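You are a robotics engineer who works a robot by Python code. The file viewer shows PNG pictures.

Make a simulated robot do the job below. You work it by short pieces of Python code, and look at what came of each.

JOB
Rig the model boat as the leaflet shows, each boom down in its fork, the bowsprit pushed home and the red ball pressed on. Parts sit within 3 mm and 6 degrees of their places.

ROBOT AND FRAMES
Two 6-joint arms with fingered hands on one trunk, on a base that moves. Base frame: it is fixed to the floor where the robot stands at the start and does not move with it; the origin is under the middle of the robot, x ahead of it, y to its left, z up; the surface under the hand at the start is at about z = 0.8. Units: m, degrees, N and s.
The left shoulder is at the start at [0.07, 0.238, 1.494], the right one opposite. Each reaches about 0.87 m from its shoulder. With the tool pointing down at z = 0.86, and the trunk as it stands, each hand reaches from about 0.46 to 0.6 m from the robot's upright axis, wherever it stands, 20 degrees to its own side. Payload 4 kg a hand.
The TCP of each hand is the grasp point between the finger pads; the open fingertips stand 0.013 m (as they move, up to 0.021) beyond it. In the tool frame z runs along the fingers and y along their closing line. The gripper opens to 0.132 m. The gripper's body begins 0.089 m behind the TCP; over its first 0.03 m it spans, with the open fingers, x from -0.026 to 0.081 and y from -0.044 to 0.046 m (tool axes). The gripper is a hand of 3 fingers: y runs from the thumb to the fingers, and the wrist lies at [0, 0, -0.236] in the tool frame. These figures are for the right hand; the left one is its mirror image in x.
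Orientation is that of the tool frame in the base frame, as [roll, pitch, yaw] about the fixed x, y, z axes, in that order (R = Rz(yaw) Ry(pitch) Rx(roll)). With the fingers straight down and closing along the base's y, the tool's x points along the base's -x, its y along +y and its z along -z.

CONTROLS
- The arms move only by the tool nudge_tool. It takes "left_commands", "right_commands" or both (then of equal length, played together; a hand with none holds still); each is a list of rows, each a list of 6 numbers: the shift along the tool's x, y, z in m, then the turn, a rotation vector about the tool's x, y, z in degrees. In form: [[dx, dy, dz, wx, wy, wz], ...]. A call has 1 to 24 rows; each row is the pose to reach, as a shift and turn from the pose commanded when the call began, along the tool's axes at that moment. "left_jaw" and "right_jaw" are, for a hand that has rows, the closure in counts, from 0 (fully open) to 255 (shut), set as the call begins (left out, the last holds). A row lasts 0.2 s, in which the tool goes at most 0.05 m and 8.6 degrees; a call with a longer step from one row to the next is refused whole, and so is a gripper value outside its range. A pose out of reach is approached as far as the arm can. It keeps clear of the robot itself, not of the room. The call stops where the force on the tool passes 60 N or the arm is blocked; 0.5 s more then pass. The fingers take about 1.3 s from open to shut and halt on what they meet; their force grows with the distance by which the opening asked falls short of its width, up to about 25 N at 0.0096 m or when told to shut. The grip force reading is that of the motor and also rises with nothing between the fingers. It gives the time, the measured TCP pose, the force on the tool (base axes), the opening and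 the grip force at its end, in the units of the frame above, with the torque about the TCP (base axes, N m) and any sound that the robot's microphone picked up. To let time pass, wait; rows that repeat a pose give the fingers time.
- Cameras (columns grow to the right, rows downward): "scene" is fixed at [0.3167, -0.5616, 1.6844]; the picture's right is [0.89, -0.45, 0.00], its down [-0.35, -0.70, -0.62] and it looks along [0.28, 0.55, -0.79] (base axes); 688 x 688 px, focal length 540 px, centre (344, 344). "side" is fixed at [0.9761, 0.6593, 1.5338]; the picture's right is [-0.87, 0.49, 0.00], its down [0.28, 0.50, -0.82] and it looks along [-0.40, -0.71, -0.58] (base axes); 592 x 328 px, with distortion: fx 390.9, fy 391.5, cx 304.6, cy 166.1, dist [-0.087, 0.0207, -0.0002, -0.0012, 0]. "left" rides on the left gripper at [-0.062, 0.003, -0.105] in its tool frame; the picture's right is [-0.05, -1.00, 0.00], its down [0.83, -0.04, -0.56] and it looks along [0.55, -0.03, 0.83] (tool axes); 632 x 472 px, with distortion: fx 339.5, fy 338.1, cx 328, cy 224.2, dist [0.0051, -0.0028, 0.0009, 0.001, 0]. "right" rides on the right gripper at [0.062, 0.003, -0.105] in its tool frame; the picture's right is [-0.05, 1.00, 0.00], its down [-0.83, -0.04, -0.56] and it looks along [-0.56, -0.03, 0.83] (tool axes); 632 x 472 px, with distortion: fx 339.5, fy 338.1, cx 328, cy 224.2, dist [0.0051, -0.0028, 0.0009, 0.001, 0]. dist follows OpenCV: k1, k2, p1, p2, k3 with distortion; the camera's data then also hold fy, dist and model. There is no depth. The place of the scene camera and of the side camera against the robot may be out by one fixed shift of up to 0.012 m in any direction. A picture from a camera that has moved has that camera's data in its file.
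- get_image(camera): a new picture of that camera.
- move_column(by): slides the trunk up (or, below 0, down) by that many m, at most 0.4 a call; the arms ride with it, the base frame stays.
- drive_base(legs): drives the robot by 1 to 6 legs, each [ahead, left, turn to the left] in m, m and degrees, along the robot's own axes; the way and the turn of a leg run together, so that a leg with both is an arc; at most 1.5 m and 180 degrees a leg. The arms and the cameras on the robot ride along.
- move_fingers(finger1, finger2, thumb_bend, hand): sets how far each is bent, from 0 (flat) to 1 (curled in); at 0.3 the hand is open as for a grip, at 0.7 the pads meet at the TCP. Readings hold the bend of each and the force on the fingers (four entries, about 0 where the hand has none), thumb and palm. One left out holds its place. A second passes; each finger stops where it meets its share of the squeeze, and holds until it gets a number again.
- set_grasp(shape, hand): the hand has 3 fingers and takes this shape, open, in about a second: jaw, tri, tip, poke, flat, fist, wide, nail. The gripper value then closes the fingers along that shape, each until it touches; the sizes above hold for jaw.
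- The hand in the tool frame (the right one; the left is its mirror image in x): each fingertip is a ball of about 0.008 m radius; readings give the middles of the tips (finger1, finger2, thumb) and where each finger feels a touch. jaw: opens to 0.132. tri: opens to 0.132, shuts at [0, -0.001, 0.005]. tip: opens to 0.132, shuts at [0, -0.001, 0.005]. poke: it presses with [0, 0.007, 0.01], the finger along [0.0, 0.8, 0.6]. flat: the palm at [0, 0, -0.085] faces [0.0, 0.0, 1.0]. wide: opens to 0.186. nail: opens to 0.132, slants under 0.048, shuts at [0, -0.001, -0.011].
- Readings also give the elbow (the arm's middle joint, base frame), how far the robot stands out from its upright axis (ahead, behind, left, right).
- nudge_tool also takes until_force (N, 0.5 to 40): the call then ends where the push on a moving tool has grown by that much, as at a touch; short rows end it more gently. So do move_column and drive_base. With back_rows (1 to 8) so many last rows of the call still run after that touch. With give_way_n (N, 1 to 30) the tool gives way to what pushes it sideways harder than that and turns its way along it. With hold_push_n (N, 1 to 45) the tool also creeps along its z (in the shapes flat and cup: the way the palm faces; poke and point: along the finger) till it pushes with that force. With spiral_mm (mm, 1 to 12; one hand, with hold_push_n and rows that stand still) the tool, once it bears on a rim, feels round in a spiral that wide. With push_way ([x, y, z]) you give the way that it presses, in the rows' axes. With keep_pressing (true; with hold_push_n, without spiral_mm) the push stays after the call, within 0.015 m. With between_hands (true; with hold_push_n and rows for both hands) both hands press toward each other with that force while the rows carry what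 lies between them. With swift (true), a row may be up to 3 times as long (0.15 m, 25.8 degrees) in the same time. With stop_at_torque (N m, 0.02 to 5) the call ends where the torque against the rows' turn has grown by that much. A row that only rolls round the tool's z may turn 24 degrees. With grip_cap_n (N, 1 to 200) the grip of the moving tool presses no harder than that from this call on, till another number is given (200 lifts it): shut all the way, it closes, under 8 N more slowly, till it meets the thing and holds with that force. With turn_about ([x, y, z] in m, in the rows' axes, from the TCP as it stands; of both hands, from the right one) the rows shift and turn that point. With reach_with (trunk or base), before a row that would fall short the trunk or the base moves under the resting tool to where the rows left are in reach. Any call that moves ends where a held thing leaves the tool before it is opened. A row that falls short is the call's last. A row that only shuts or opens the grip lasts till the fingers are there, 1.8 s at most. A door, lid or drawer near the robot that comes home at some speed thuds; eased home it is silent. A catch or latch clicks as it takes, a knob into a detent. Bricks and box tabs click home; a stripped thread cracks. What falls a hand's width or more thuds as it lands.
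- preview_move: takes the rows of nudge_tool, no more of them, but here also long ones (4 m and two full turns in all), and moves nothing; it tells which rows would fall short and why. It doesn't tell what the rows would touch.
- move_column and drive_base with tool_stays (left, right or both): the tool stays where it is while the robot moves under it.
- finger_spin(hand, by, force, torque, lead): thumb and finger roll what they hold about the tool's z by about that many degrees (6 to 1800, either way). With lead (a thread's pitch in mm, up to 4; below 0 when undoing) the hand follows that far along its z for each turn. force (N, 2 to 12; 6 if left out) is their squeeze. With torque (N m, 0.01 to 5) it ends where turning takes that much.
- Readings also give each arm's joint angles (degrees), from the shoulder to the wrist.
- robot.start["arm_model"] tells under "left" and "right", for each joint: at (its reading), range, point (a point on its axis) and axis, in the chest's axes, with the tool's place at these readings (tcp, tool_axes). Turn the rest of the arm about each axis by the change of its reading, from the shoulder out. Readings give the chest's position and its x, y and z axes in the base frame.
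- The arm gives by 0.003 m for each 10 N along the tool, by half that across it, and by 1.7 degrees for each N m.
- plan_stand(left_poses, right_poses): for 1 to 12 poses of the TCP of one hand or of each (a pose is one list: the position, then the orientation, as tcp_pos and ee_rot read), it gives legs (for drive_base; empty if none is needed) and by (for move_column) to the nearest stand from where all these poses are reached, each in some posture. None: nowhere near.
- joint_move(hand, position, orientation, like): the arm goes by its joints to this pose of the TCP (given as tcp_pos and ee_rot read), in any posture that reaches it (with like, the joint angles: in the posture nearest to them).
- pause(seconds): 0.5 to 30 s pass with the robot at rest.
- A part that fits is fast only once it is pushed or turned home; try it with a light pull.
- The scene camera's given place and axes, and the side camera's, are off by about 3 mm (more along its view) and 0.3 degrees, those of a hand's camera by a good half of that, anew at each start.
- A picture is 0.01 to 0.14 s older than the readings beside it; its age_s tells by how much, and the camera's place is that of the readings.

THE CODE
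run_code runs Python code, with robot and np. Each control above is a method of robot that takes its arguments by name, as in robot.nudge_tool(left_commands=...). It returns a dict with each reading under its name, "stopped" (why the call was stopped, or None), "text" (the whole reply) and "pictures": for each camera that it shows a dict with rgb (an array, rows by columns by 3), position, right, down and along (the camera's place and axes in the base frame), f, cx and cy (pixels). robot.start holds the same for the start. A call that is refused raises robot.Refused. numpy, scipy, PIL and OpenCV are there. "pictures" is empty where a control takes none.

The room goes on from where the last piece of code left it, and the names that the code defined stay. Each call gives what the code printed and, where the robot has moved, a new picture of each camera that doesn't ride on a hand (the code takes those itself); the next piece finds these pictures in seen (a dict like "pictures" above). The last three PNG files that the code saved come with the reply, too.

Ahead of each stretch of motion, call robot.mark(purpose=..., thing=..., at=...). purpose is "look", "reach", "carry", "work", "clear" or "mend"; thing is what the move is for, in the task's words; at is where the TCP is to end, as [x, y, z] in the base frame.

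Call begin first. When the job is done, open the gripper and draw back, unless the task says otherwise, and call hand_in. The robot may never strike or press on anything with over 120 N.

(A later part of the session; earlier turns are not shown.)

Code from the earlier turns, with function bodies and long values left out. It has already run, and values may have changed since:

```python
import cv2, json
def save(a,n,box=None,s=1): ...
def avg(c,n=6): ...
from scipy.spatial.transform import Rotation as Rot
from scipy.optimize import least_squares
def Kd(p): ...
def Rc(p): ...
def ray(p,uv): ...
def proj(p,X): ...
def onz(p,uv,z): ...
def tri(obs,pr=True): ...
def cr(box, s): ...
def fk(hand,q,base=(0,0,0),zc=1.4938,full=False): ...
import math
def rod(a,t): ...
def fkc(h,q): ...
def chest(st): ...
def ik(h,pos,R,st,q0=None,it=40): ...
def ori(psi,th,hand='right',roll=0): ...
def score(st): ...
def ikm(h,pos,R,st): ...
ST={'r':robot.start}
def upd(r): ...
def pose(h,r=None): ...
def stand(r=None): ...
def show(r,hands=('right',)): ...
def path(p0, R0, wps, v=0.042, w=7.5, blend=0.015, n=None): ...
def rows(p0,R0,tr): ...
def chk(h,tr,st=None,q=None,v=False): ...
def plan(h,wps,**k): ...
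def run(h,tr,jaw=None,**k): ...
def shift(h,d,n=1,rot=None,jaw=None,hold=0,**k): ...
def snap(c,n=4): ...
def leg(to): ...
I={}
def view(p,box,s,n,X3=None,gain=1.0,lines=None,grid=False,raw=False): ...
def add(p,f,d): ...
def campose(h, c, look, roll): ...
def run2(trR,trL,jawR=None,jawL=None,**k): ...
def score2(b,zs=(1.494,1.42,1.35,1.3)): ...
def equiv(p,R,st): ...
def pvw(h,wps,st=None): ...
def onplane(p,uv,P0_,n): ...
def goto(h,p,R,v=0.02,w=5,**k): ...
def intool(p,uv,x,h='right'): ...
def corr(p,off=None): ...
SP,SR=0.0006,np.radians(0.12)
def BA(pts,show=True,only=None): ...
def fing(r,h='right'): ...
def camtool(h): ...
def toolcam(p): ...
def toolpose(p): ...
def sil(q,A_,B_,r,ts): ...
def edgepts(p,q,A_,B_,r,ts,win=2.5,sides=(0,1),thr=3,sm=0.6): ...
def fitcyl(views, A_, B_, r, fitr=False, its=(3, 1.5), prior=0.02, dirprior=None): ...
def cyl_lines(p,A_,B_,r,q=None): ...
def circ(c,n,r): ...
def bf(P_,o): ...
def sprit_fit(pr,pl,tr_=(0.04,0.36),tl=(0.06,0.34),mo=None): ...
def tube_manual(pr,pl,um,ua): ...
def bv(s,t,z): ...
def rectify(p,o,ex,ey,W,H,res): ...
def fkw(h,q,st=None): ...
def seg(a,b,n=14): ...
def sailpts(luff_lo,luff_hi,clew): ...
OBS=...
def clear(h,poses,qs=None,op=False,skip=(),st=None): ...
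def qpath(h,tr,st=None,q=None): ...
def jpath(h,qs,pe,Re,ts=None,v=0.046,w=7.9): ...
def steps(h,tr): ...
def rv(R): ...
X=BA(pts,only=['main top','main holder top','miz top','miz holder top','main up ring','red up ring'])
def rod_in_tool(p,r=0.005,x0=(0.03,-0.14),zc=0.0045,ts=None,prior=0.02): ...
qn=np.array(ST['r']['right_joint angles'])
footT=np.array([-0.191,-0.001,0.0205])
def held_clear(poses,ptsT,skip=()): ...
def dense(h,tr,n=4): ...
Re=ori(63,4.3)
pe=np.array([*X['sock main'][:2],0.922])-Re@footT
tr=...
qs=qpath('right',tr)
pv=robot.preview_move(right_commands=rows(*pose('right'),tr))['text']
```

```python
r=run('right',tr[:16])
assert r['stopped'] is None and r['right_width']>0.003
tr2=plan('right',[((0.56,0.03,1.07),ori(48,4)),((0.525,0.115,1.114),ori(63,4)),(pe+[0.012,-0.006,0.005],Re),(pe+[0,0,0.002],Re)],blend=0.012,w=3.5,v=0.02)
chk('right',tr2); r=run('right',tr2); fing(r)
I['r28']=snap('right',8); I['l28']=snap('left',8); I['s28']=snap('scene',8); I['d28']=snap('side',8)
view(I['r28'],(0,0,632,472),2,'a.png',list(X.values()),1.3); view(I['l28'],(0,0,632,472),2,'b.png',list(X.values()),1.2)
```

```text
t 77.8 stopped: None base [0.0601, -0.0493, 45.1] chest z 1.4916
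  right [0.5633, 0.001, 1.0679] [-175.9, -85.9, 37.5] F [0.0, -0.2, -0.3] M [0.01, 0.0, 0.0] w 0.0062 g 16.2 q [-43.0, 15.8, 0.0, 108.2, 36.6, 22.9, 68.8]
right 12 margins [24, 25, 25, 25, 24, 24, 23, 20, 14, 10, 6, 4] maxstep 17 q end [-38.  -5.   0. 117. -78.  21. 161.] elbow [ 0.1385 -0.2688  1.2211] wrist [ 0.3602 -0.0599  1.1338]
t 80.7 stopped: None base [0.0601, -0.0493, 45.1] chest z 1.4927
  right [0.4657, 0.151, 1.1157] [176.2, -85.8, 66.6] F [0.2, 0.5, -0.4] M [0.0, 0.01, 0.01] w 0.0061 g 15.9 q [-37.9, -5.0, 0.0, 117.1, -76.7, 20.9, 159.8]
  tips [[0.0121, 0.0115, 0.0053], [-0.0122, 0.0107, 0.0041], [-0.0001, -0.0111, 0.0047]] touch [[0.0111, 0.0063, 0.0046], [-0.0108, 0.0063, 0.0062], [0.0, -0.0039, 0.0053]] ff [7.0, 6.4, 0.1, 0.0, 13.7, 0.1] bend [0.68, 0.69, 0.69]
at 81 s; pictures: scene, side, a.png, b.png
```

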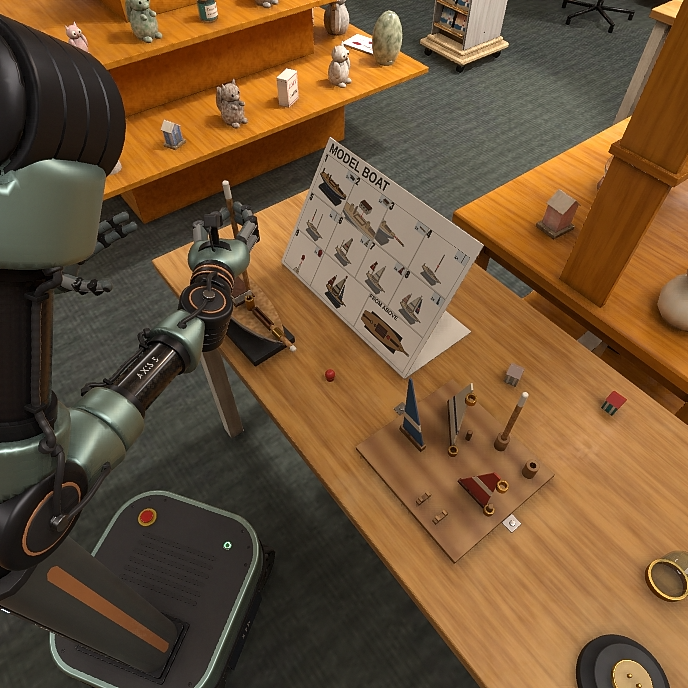

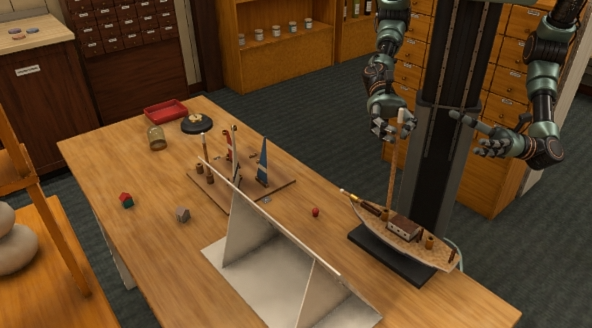

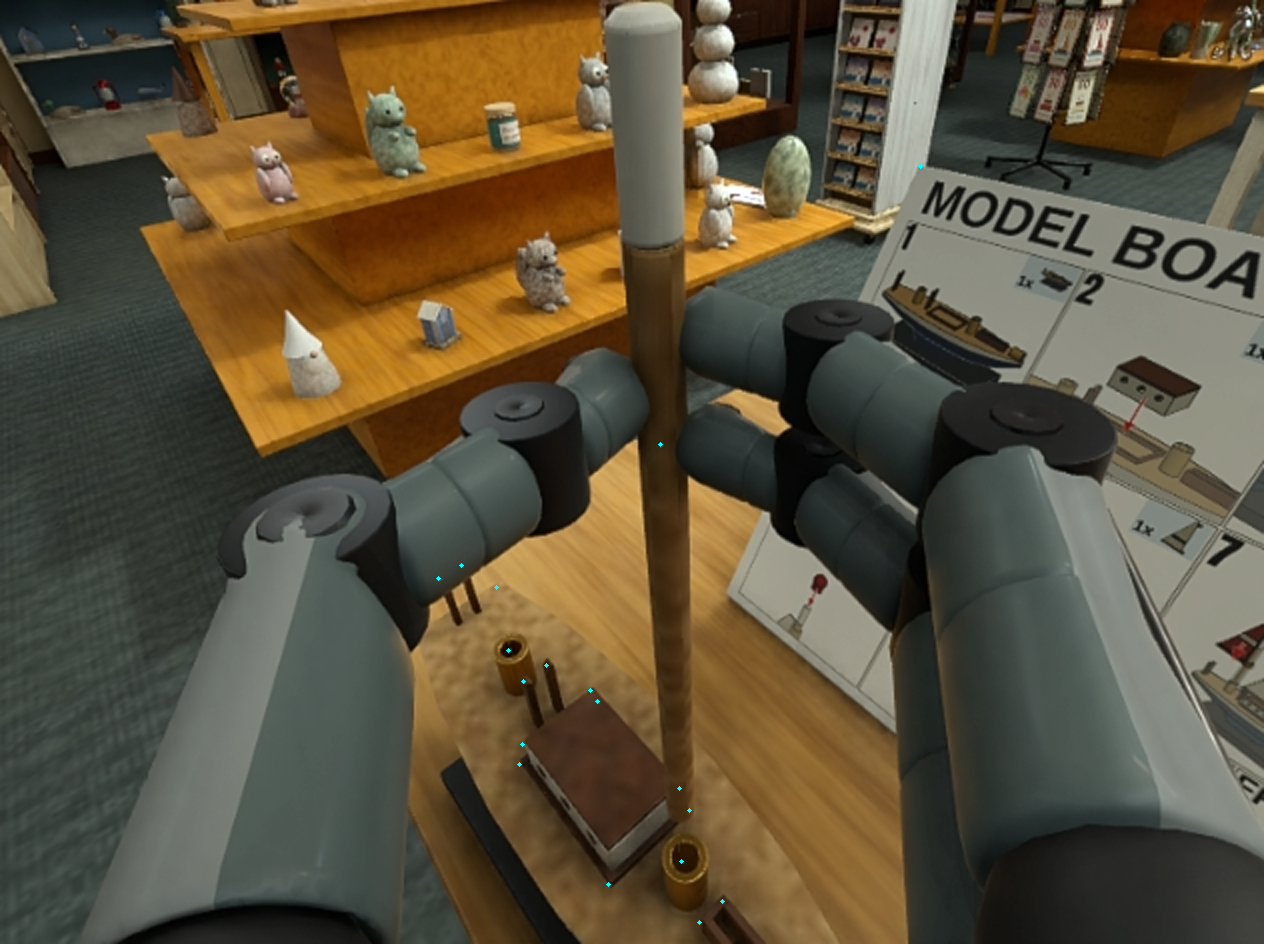

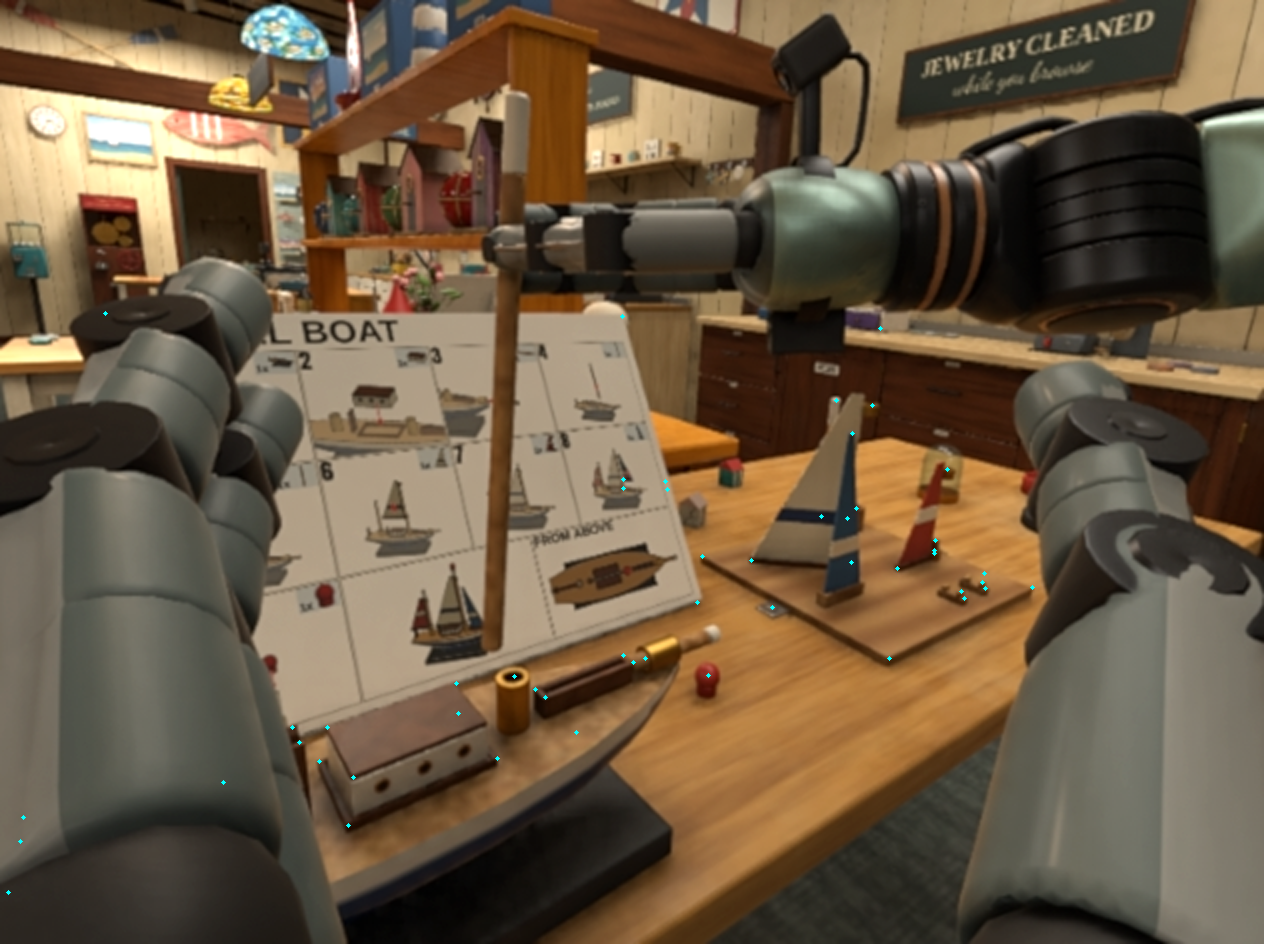

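```python
def refine(p,f,d,Xs=None):
    Xs=Xs or X; P3=np.array([Xs[k] for k in d]); uv=np.array([f(*u) for u in d.values()])
    def fn(x):
        p['d']=x; return np.r_[((np.atleast_2d(proj(corr(p),P3))-uv)/0.4).ravel(),x/np.array([0.0009]*3+[SR]*3)]
    s=least_squares(fn,np.zeros(6),loss='soft_l1',x_scale=1e-3); p['d']=s.x
    print('  refine',p['name'],(s.x[:3]*1000).round(2),np.degrees(s.x[3:]).round(2),'res',(s.fun[:-6]*0.4).round(1))
view(I['r28'],(230,300,400,472),7,'a.png',None,1.6); view(I['l28'],(150,290,370,420),6,'b.png',None,1.3)
print(rod_in_tool(I['r28'],x0=(0.028,-0.14),zc=0.006))
```

```text
fit n [60] mad px 0.12 r 5.0
(array([0.028 , 0.0008, 0.0031]), array([-0.14  , -0.001 ,  0.0284]))
at 81 s; pictures: a.png, b.png
```

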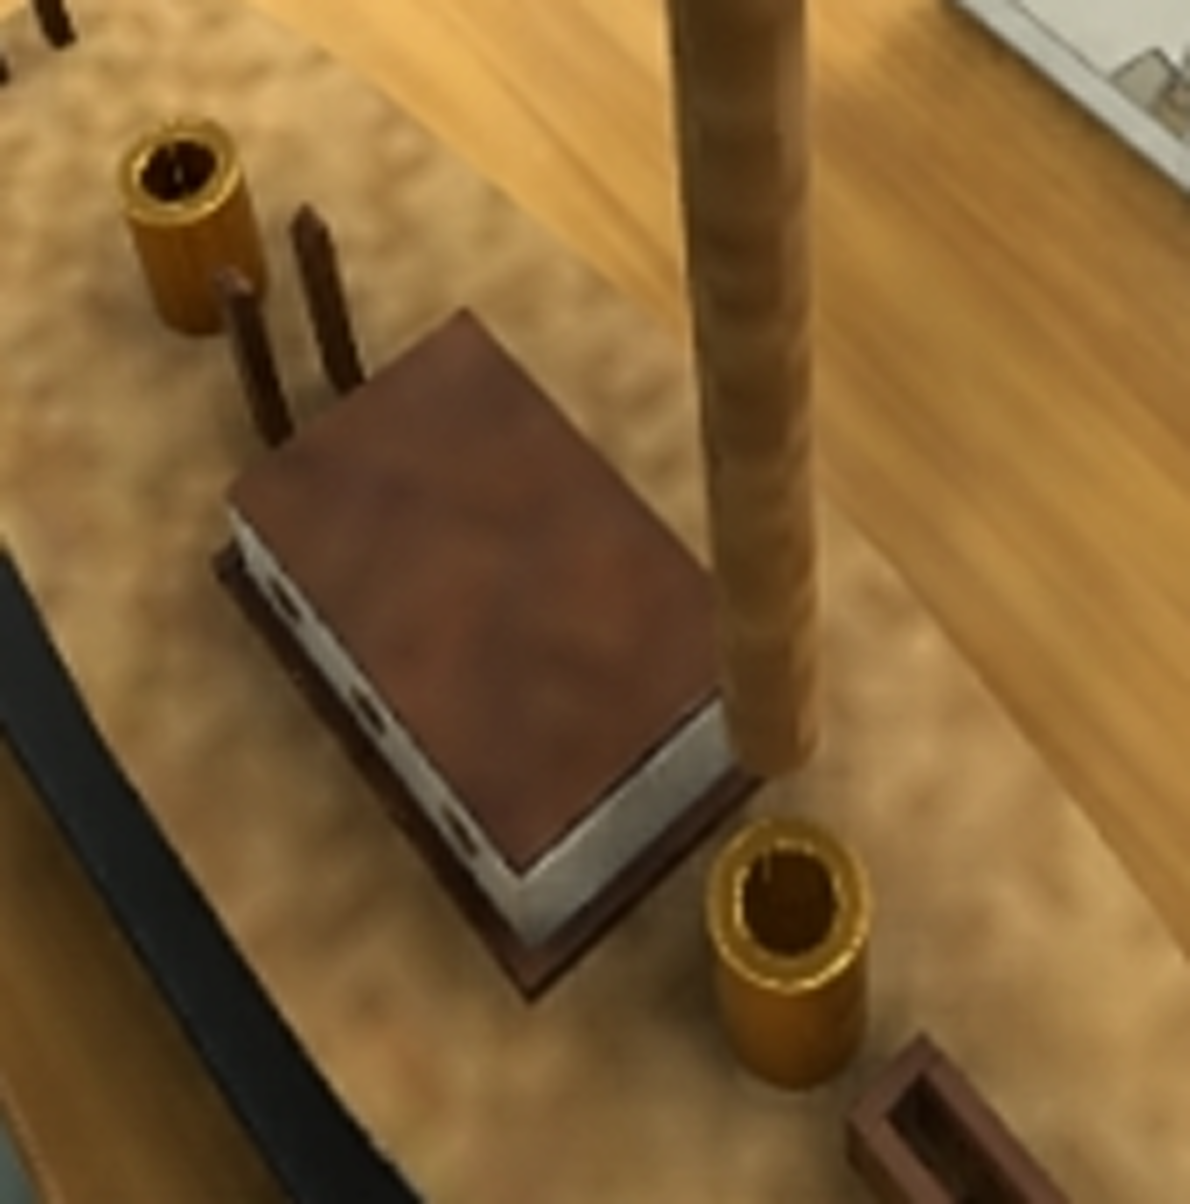

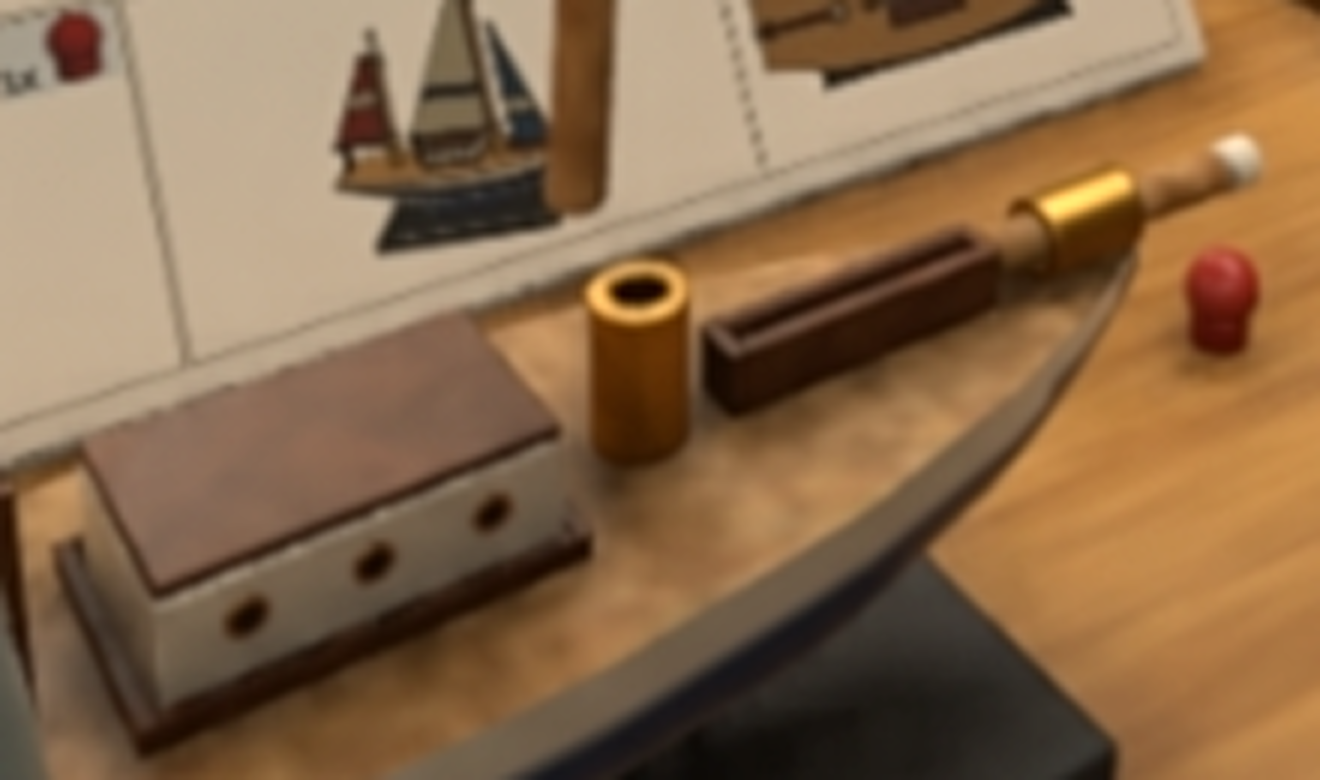

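```python
fr=cr((230,300),7); fl=cr((150,290),6)
OR={'sock main':(789,902),'sock miz':(178,172),'roofAF':(464,309),'roofAN':(224,498),'frame3':(531,992),'frame4':(213,566)}
OL={'sock main':(639,291),'roofFF':(462,312),'roofAF':(80,441),'roofAN':(157,592),'ball':(1222,284),'frame4':(143,740),'frame3':(593,540)}
refine(I['r28'],fr,OR); refine(I['l28'],fl,OL)
def mast_fit(pr,pl,sock,foot,top,tsr=None,tsl=None,r=0.005):
    qr,ql=corr(pr),corr(pl)
    tsr=np.r_[np.linspace(0.04,0.62,25),np.linspace(0.87,0.9,3)] if tsr is None else tsr; tsl=np.r_[np.linspace(0.08,0.66,30)] if tsl is None else tsl
    a,b,rr,_=fitcyl([(pr,qr,tsr,(0,1)),(pl,ql,tsl,(0,1))],foot,top,r,its=(5,2.5,1.5))
    d=(b-a)/np.linalg.norm(b-a); print('  foot-sock',((a-sock)*1000).round(2),'lean deg',np.degrees(d[:2]).round(2)); return a,b
sock=tri([(corr(I['r28']),fr(789,902)),(corr(I['l28']),fl(639,291))],False); print(sock-X['sock main'])
pn,Rn=toolpose(I['r28'])
a,b=mast_fit(I['r28'],I['l28'],sock,pn+Rn@np.array([-0.189,-0.0015,0.035]),pn+Rn@np.array([0.058,0.001,-0.001]))
print(Rn.T@(a-pn),Rn.T@(b-pn))
view(I['r28'],(230,300,400,472),5,'a.png',None,1.6,lines=cyl_lines(I['r28'],a,b,0.005)+[circ(a,b-a,0.005)]); view(I['l28'],(200,30,320,380),3,'b.png',None,1.3,lines=cyl_lines(I['l28'],a,b,0.005)+[circ(a,b-a,0.005)])
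```

```text
refine right [-0.95  0.8   0.24] [-0.03 -0.01  0.06] res [-0.3  0.4 -0.  -0.1 -0.1  0.   0.3 -0.  -0.3 -0.6  0.5  0.4]
  refine left [ 0.14 -0.19  0.01] [-0.01  0.04  0.  ] res [ 0.2 -0.1  0.6 -0.2 -0.2  0.4  0.1  0.4  0.1  0.3 -0.  -0.2 -0.7 -0.7]
[ 0.0003  0.0002 -0.0002]
  fit n [52, 60] mad px 0.28 r 5.0
  foot-sock [ 3.46  9.57 14.31] lean deg [-1.07 -2.82]
[-0.1898 -0.0015  0.0295] [ 0.0579  0.0012 -0.0018]
at 81 s; pictures: a.png, b.png
```

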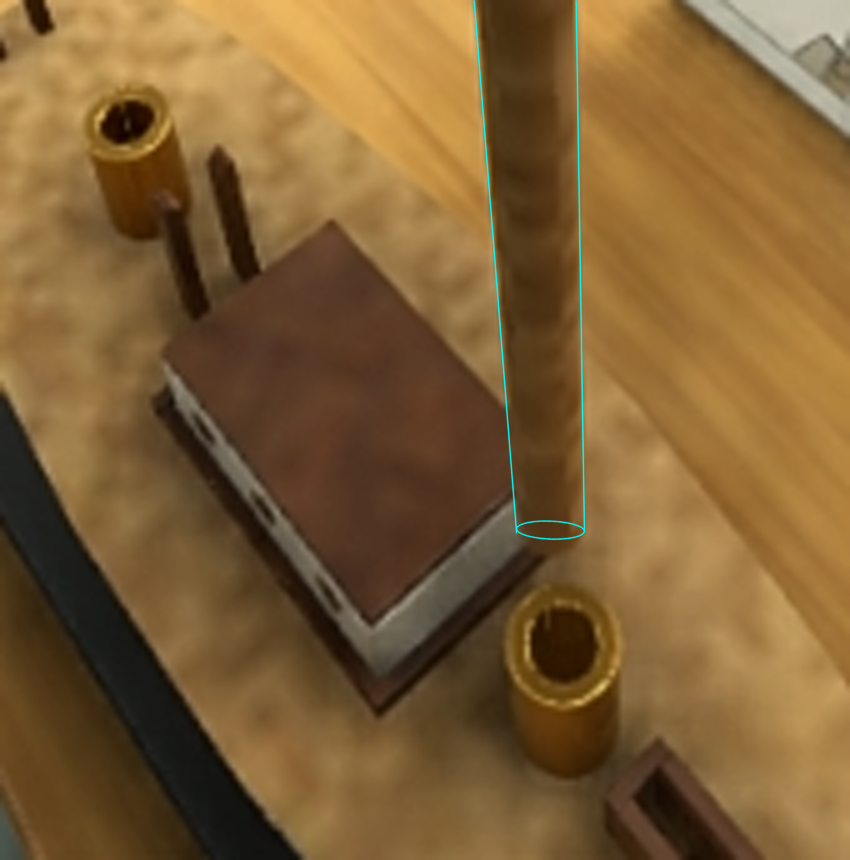

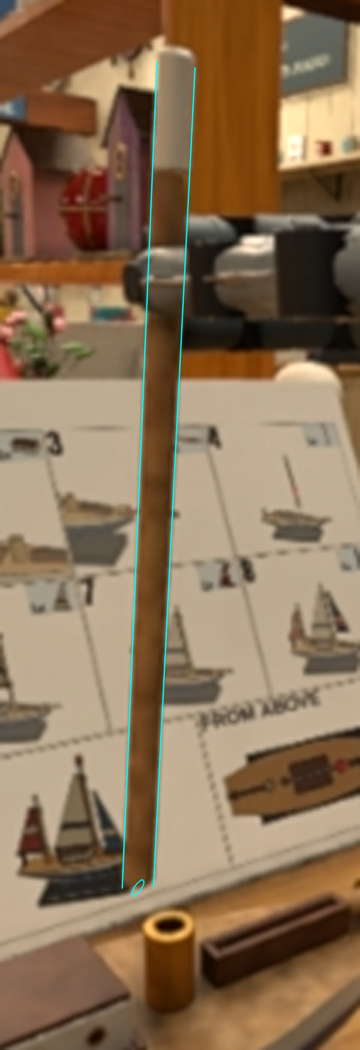

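```python
def align(h,pimg,a,b,target,dz_axis=np.array([0,0,1.])):
    # world-frame move that puts point a on target and direction (b-a) on dz_axis
    d=(b-a)/np.linalg.norm(b-a); w=np.cross(d,dz_axis); w=w/max(np.linalg.norm(w),1e-12)*math.asin(min(1,np.linalg.norm(w))); dR=Rot.from_rotvec(w).as_matrix()
    pn,Rn=toolpose(pimg); pnew=target+dR@(pn-a); return pnew-pn,np.degrees(w)
dv=(b-a)/np.linalg.norm(b-a); af=a-dv*0.002
dp,w=align('right',I['r28'],af,b,sock+[0,0,0.004]); print(dp*1000,w)
p0,R0=pose('right'); print(ik('right',p0+dp,Rot.from_rotvec(np.radians(w)).as_matrix()@R0,stand(),ST['r']['right_joint angles'])[:2])
r=shift('right',dp,n=3,rot=w,jaw=255,grip_cap_n=10); fing(r)
I['r29']=snap('right',8); I['l29']=snap('left',8)
footT=Rn.T@(af-pn); topT=Rn.T@(b-pn)
I['l29']['d']=I['l28']['d']+np.r_[Rc(I['l29']).T@(I['l28']['position']-I['l29']['position']),rv(Rc(I['l29']).T@Rc(I['l28']))]
view(I['r29'],(230,300,400,472),7,'a.png',None,1.6); view(I['l29'],(150,290,370,420),6,'b.png',None,1.3)
```

```text
[ 0.1342 -0.1336 -7.7542] [-2.8186  1.0748  0.    ]
(array([-37.8209,  -5.5846,   0.    , 117.7033, -87.5084,  20.2819, 169.3039]), np.float64(2.6960766047950244))
t 81.7 stopped: None base [0.0601, -0.0493, 45.1] chest z 1.4926
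  right [0.467, 0.1509, 1.1086] [173.7, -82.4, 68.9] F [-0.4, -0.8, 0.8] M [0.0, -0.03, 0.02] w 0.0055 g 9.7 q [-37.9, -5.1, 0.0, 118.2, -88.7, 20.0, 170.8]
  tips [[0.0112, 0.0104, 0.005], [-0.0122, 0.0107, 0.0041], [-0.0001, -0.0111, 0.0047]] touch [[0.0112, 0.0059, 0.0053], [-0.0106, 0.0046, 0.0056], [-0.0003, -0.004, 0.005]] ff [4.7, 4.1, 0.0, 0.0, 9.1, 0.0] bend [0.68, 0.69, 0.69]
at 82 s; pictures: scene, side, a.png, b.png
```

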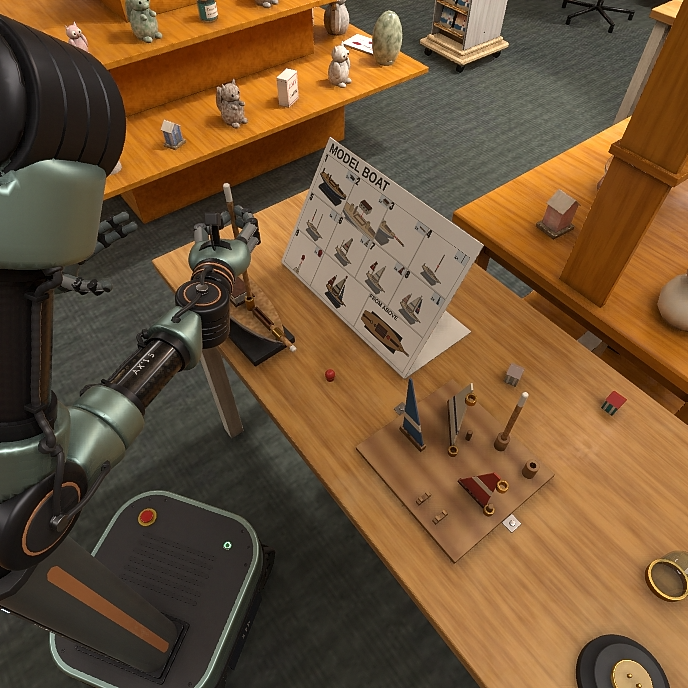

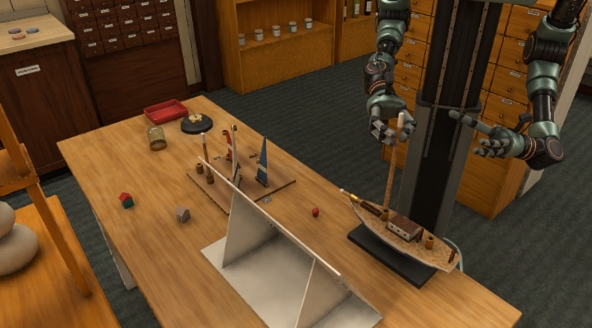

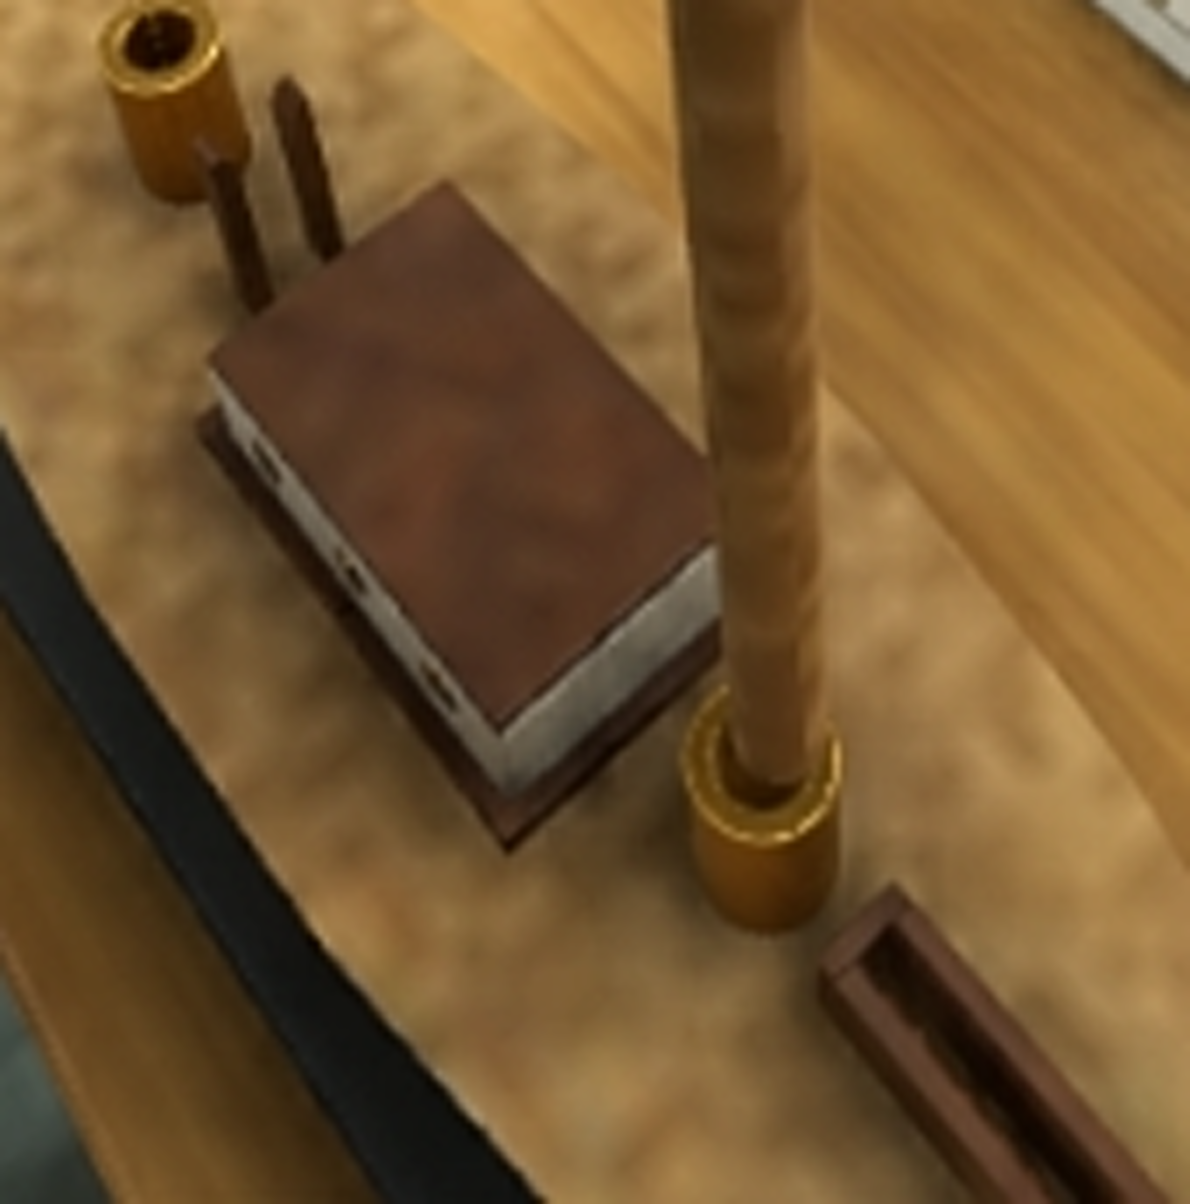

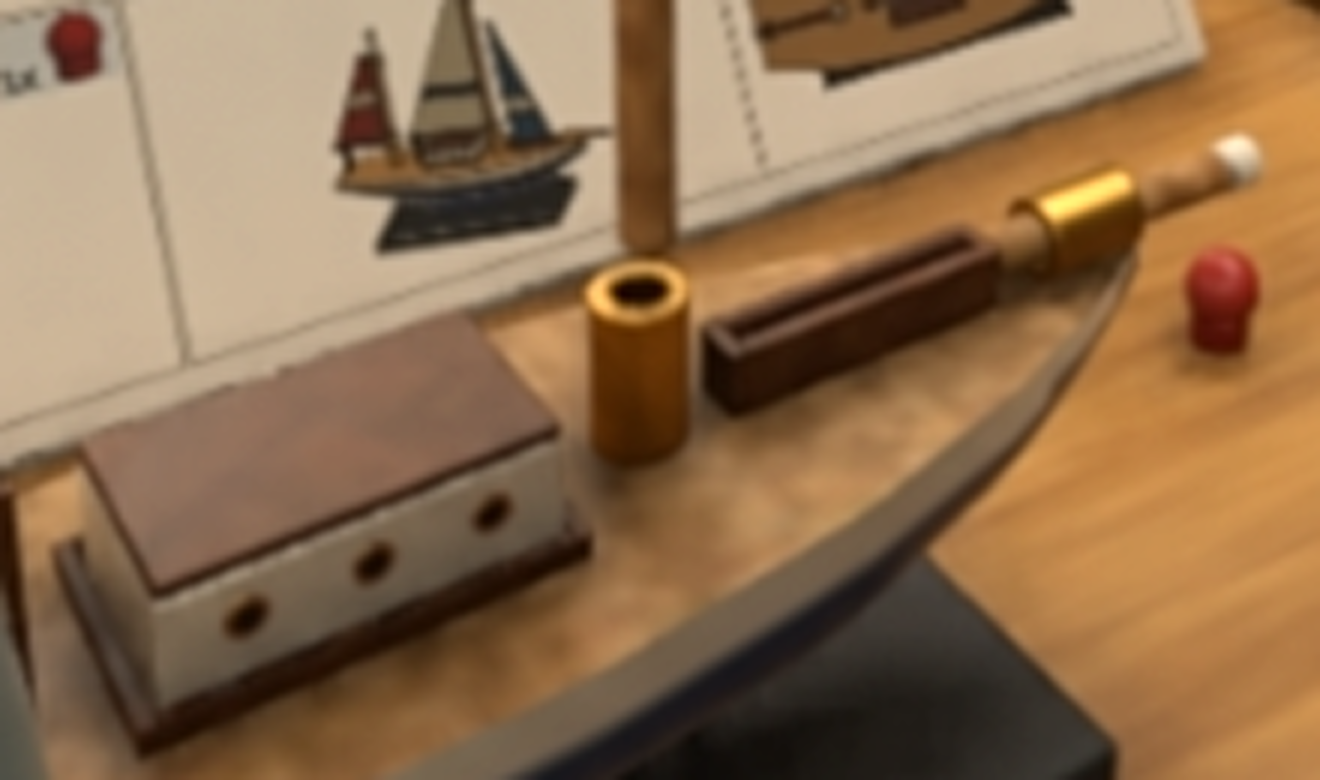

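```python
def circ(c,n,r):
    n=np.array(n,float); n/=np.linalg.norm(n); e1=np.cross(n,[0.3,0.5,0.8]); e1/=np.linalg.norm(e1); e2=np.cross(n,e1); t=np.linspace(0,2*np.pi,40)
    return np.array(c)+r*(np.outer(np.cos(t),e1)+np.outer(np.sin(t),e2))
refine(I['r29'],fr,{'sock main':(763,761),'sock miz':(159,40),'roofAF':(443,179),'roofAN':(207,364),'frame3':(509,846),'frame4':(196,431)})
sock=tri([(corr(I['r29']),fr(763,761)),(corr(I['l29']),fl(639,291))],False); print(sock-X['sock main'])
pn,Rn=toolpose(I['r29'])
a,b=mast_fit(I['r29'],I['l29'],sock,pn+Rn@footT,pn+Rn@topT)
print(Rn.T@(a-pn),Rn.T@(b-pn))
view(I['r29'],(300,370,380,450),10,'a.png',None,1.6,lines=cyl_lines(I['r29'],a,b,0.005)+[circ(a,b-a,0.005),circ(sock,(0,0,1),0.0083),circ(sock,(0,0,1),0.0052)]); view(I['l29'],(220,290,300,370),10,'b.png',None,1.3,lines=cyl_lines(I['l29'],a,b,0.005)+[circ(a,b-a,0.005),circ(sock,(0,0,1),0.0083)])
```

```text
refine right [-0.5   0.2   1.25] [-0.   -0.02 -0.  ] res [-0.1  0.  -0.1  0.4  0.1  0.1  0.1 -0.  -0.2 -1.1  0.3  0.1]
[ 0.0001  0.0001 -0.0002]
  fit n [54, 60] mad px 0.28 r 5.0
  foot-sock [ 0.82 -1.74  3.99] lean deg [-0.25  0.74]
[-0.1919 -0.0008  0.0291] [ 0.058   0.0005 -0.0009]
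at 82 s; pictures: a.png, b.png
```

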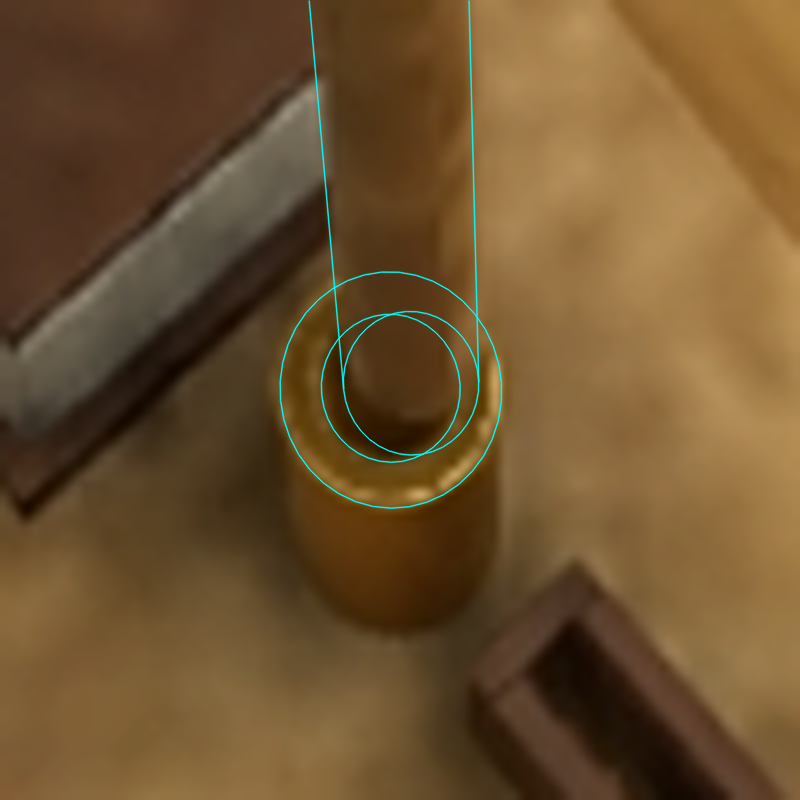

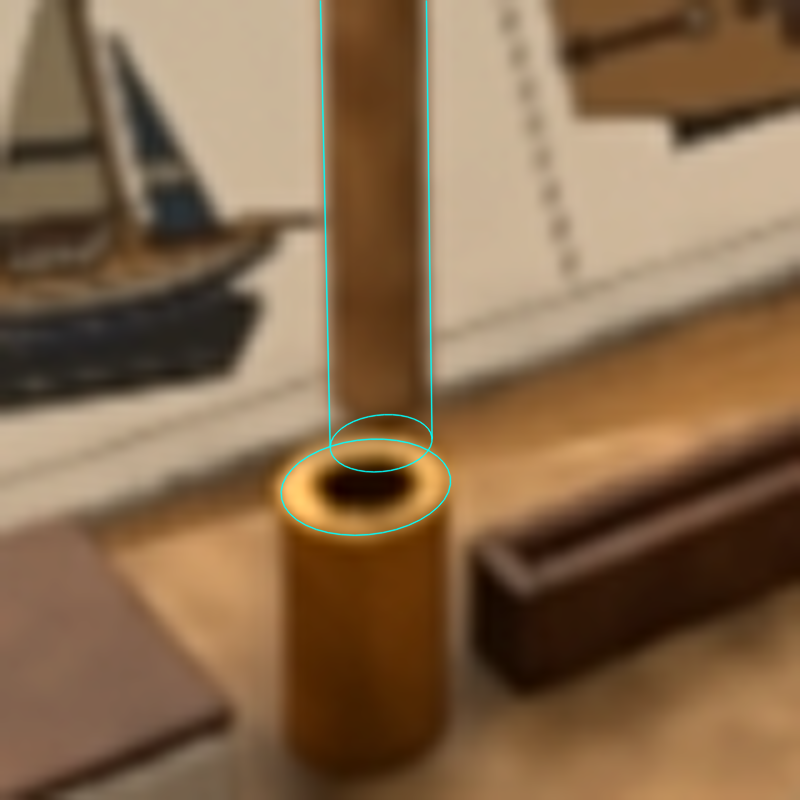

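```python
dp,w=align('right',I['r29'],a,b,sock+[0,0,0.0]); print(dp*1000,w)
footT=Rn.T@(a-pn); topT=Rn.T@(b-pn)
r=shift('right',dp,n=2,rot=w); fing(r)
def samecam(p,ref): p['d']=ref['d']+np.r_[Rc(p).T@(ref['position']-p['position']),rv(Rc(p).T@Rc(ref))]
I['r30']=snap('right',8); I['l30']=snap('left',8); samecam(I['l30'],I['l28'])
def track(p,ref,names,h=9,s=10):
    # find map points in p by matching patches from a refined nearby picture, then refine p
    d={}; q,q0=corr(p),corr(ref)
    for k in names:
        u0=proj(q0,X[k]); u=proj(q,X[k])
        if not(h+5<u[0]<627-h and h+5<u[1]<467-h and h<u0[0]<632-h and h<u0[1]<472-h): continue
        A_=cv2.getRectSubPix(cv2.cvtColor(ref['rgb'],cv2.COLOR_RGB2GRAY).astype(np.float32),(2*h+1,2*h+1),tuple(map(float,u0)))
        B_=cv2.getRectSubPix(cv2.cvtColor(p['rgb'],cv2.COLOR_RGB2GRAY).astype(np.float32),(2*h+11,2*h+11),tuple(map(float,u)))
        m=cv2.matchTemplate(cv2.resize(B_,None,fx=s,fy=s,interpolation=cv2.INTER_CUBIC),cv2.resize(A_,None,fx=s,fy=s,interpolation=cv2.INTER_CUBIC),cv2.TM_CCOEFF_NORMED)
        _,mv,_,ml=cv2.minMaxLoc(m)
        if mv>0.85: d[k]=tuple(u+np.array(ml)/s-5)
    print('  tracked',list(d)); refine(p,lambda x,y:(x,y),d)
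track(I['r30'],I['r29'],['sock miz','roofAF','roofAN','frame3','frame4','slotAF','slotAN','forkM1'])
pn,Rn=toolpose(I['r30'])
a,b=mast_fit(I['r30'],I['l30'],sock,pn+Rn@footT,pn+Rn@topT)
view(I['r30'],(300,370,380,450),10,'a.png',None,1.6,lines=cyl_lines(I['r30'],a,b,0.005)+[circ(sock,(0,0,1),0.0083)]); view(I['l30'],(220,290,300,370),10,'b.png',None,1.3)
```

```text
[ 0.0205 -0.7704 -4.0293] [ 0.7418  0.2497 -0.    ]
t 82.3 stopped: None base [0.0601, -0.0493, 45.1] chest z 1.4926
  right [0.467, 0.1497, 1.1036] [-179.5, -83.1, 62.3] F [1.0, 0.4, -0.1] M [0.03, 0.02, 0.0] w 0.0055 g 9.1 q [-37.5, -4.8, 0.0, 116.7, -84.3, 20.1, 167.3]
  tips [[0.0112, 0.0104, 0.005], [-0.0122, 0.0107, 0.0041], [-0.0001, -0.0111, 0.0047]] touch [[0.0108, 0.0061, 0.0055], [-0.0111, 0.0041, 0.0058], [-0.0006, -0.004, 0.0048]] ff [4.7, 4.0, 0.0, 0.0, 8.9, 0.0] bend [0.68, 0.69, 0.69]
  tracked ['sock miz', 'roofAF', 'roofAN', 'frame3', 'frame4', 'slotAF', 'slotAN', 'forkM1']
  refine right [-0.54 -0.6   0.15] [ 0.05 -0.04  0.01] res [ 0.1 -0.  -0.1  0.  -0.1 -0.  -0.1 -0.1  0.1  0.3  0.   0.  -0.  -0.  -0.1 -0.2]
  fit n [50, 59] mad px 0.29 r 5.0
  foot-sock [ 0.4   1.01 -0.88] lean deg [0.17 0.04]
at 82 s; pictures: scene, side, a.png, b.png
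```

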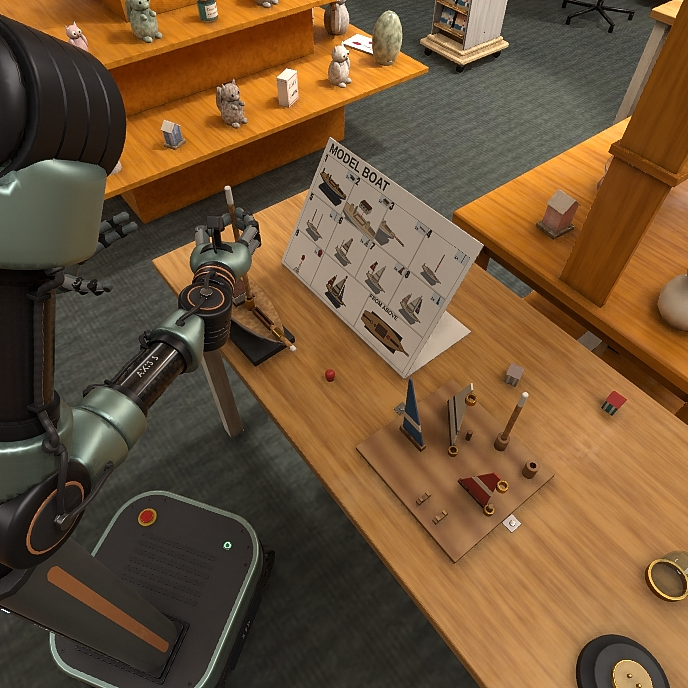

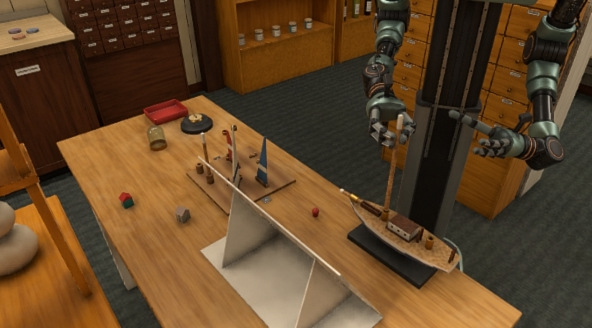

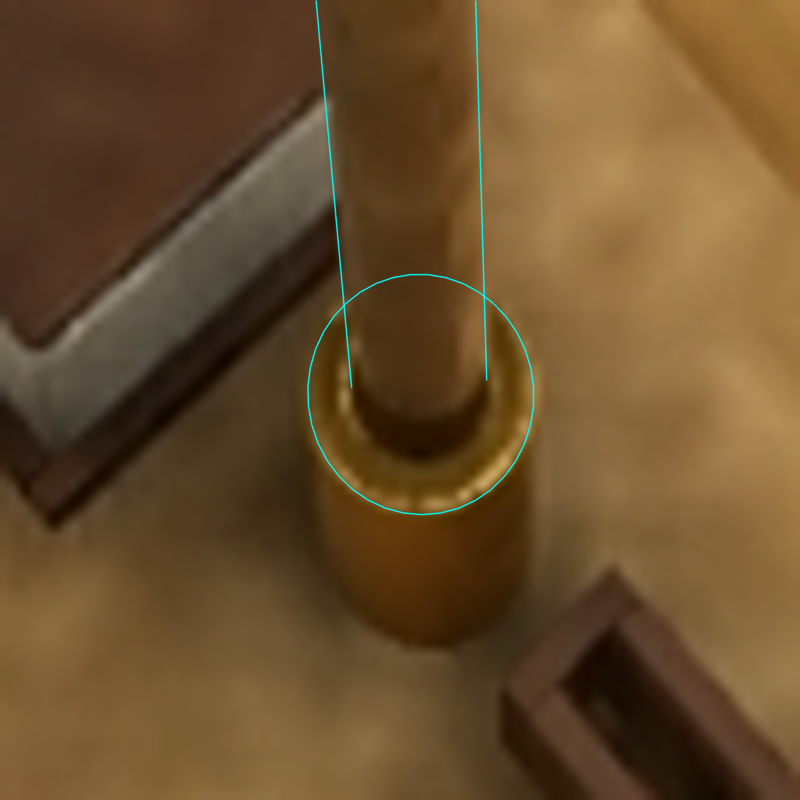

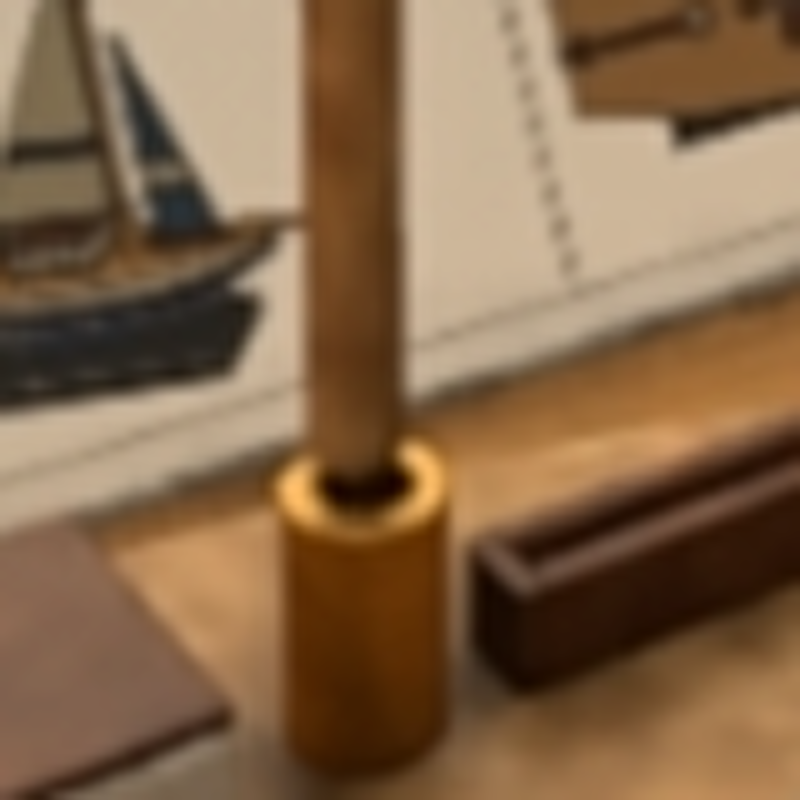

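```python
p0,R0=pose('right')
tr=[(p0+[-0.0003,-0.0008,-z],R0) for z in [0.001,0.003,0.005,0.007,0.010,0.014,0.018,0.022,0.026,0.029,0.031,0.033,0.035,0.037]]
r=run('right',tr,until_force=3); fing(r)
I['r31']=snap('right',8); I['l31']=snap('left',8); samecam(I['l31'],I['l28'])
view(I['r31'],(230,300,400,472),5,'a.png',None,1.6); view(I['l31'],(200,30,320,380),3,'b.png',None,1.3)
```

```text
t 85.7 stopped: stopped in row 14 (right hand): the force on the tool changed by as much as was asked; the commanded pose now lies on the row's line, as far along as the tool got base [0.0601, -0.0493, 45.1] chest z 1.4926
  right [0.4676, 0.1492, 1.072] [-179.7, -83.1, 62.4] F [0.2, -0.3, -0.3] M [-0.01, 0.01, -0.01] w 0.0054 g 10.1 q [-35.8, -3.8, 0.0, 110.0, -70.0, 20.7, 153.0]
  tips [[0.0115, 0.0125, 0.0048], [-0.0122, 0.0107, 0.0041], [-0.0001, -0.0111, 0.0047]] touch [[0.0113, 0.0058, 0.0048], [-0.0112, 0.0052, 0.005], [0.0006, -0.0039, 0.0048]] ff [5.0, 3.7, 0.1, 0.1, 8.6, 0.0] bend [0.68, 0.69, 0.69]
at 86 s; pictures: scene, side, a.png, b.png
```

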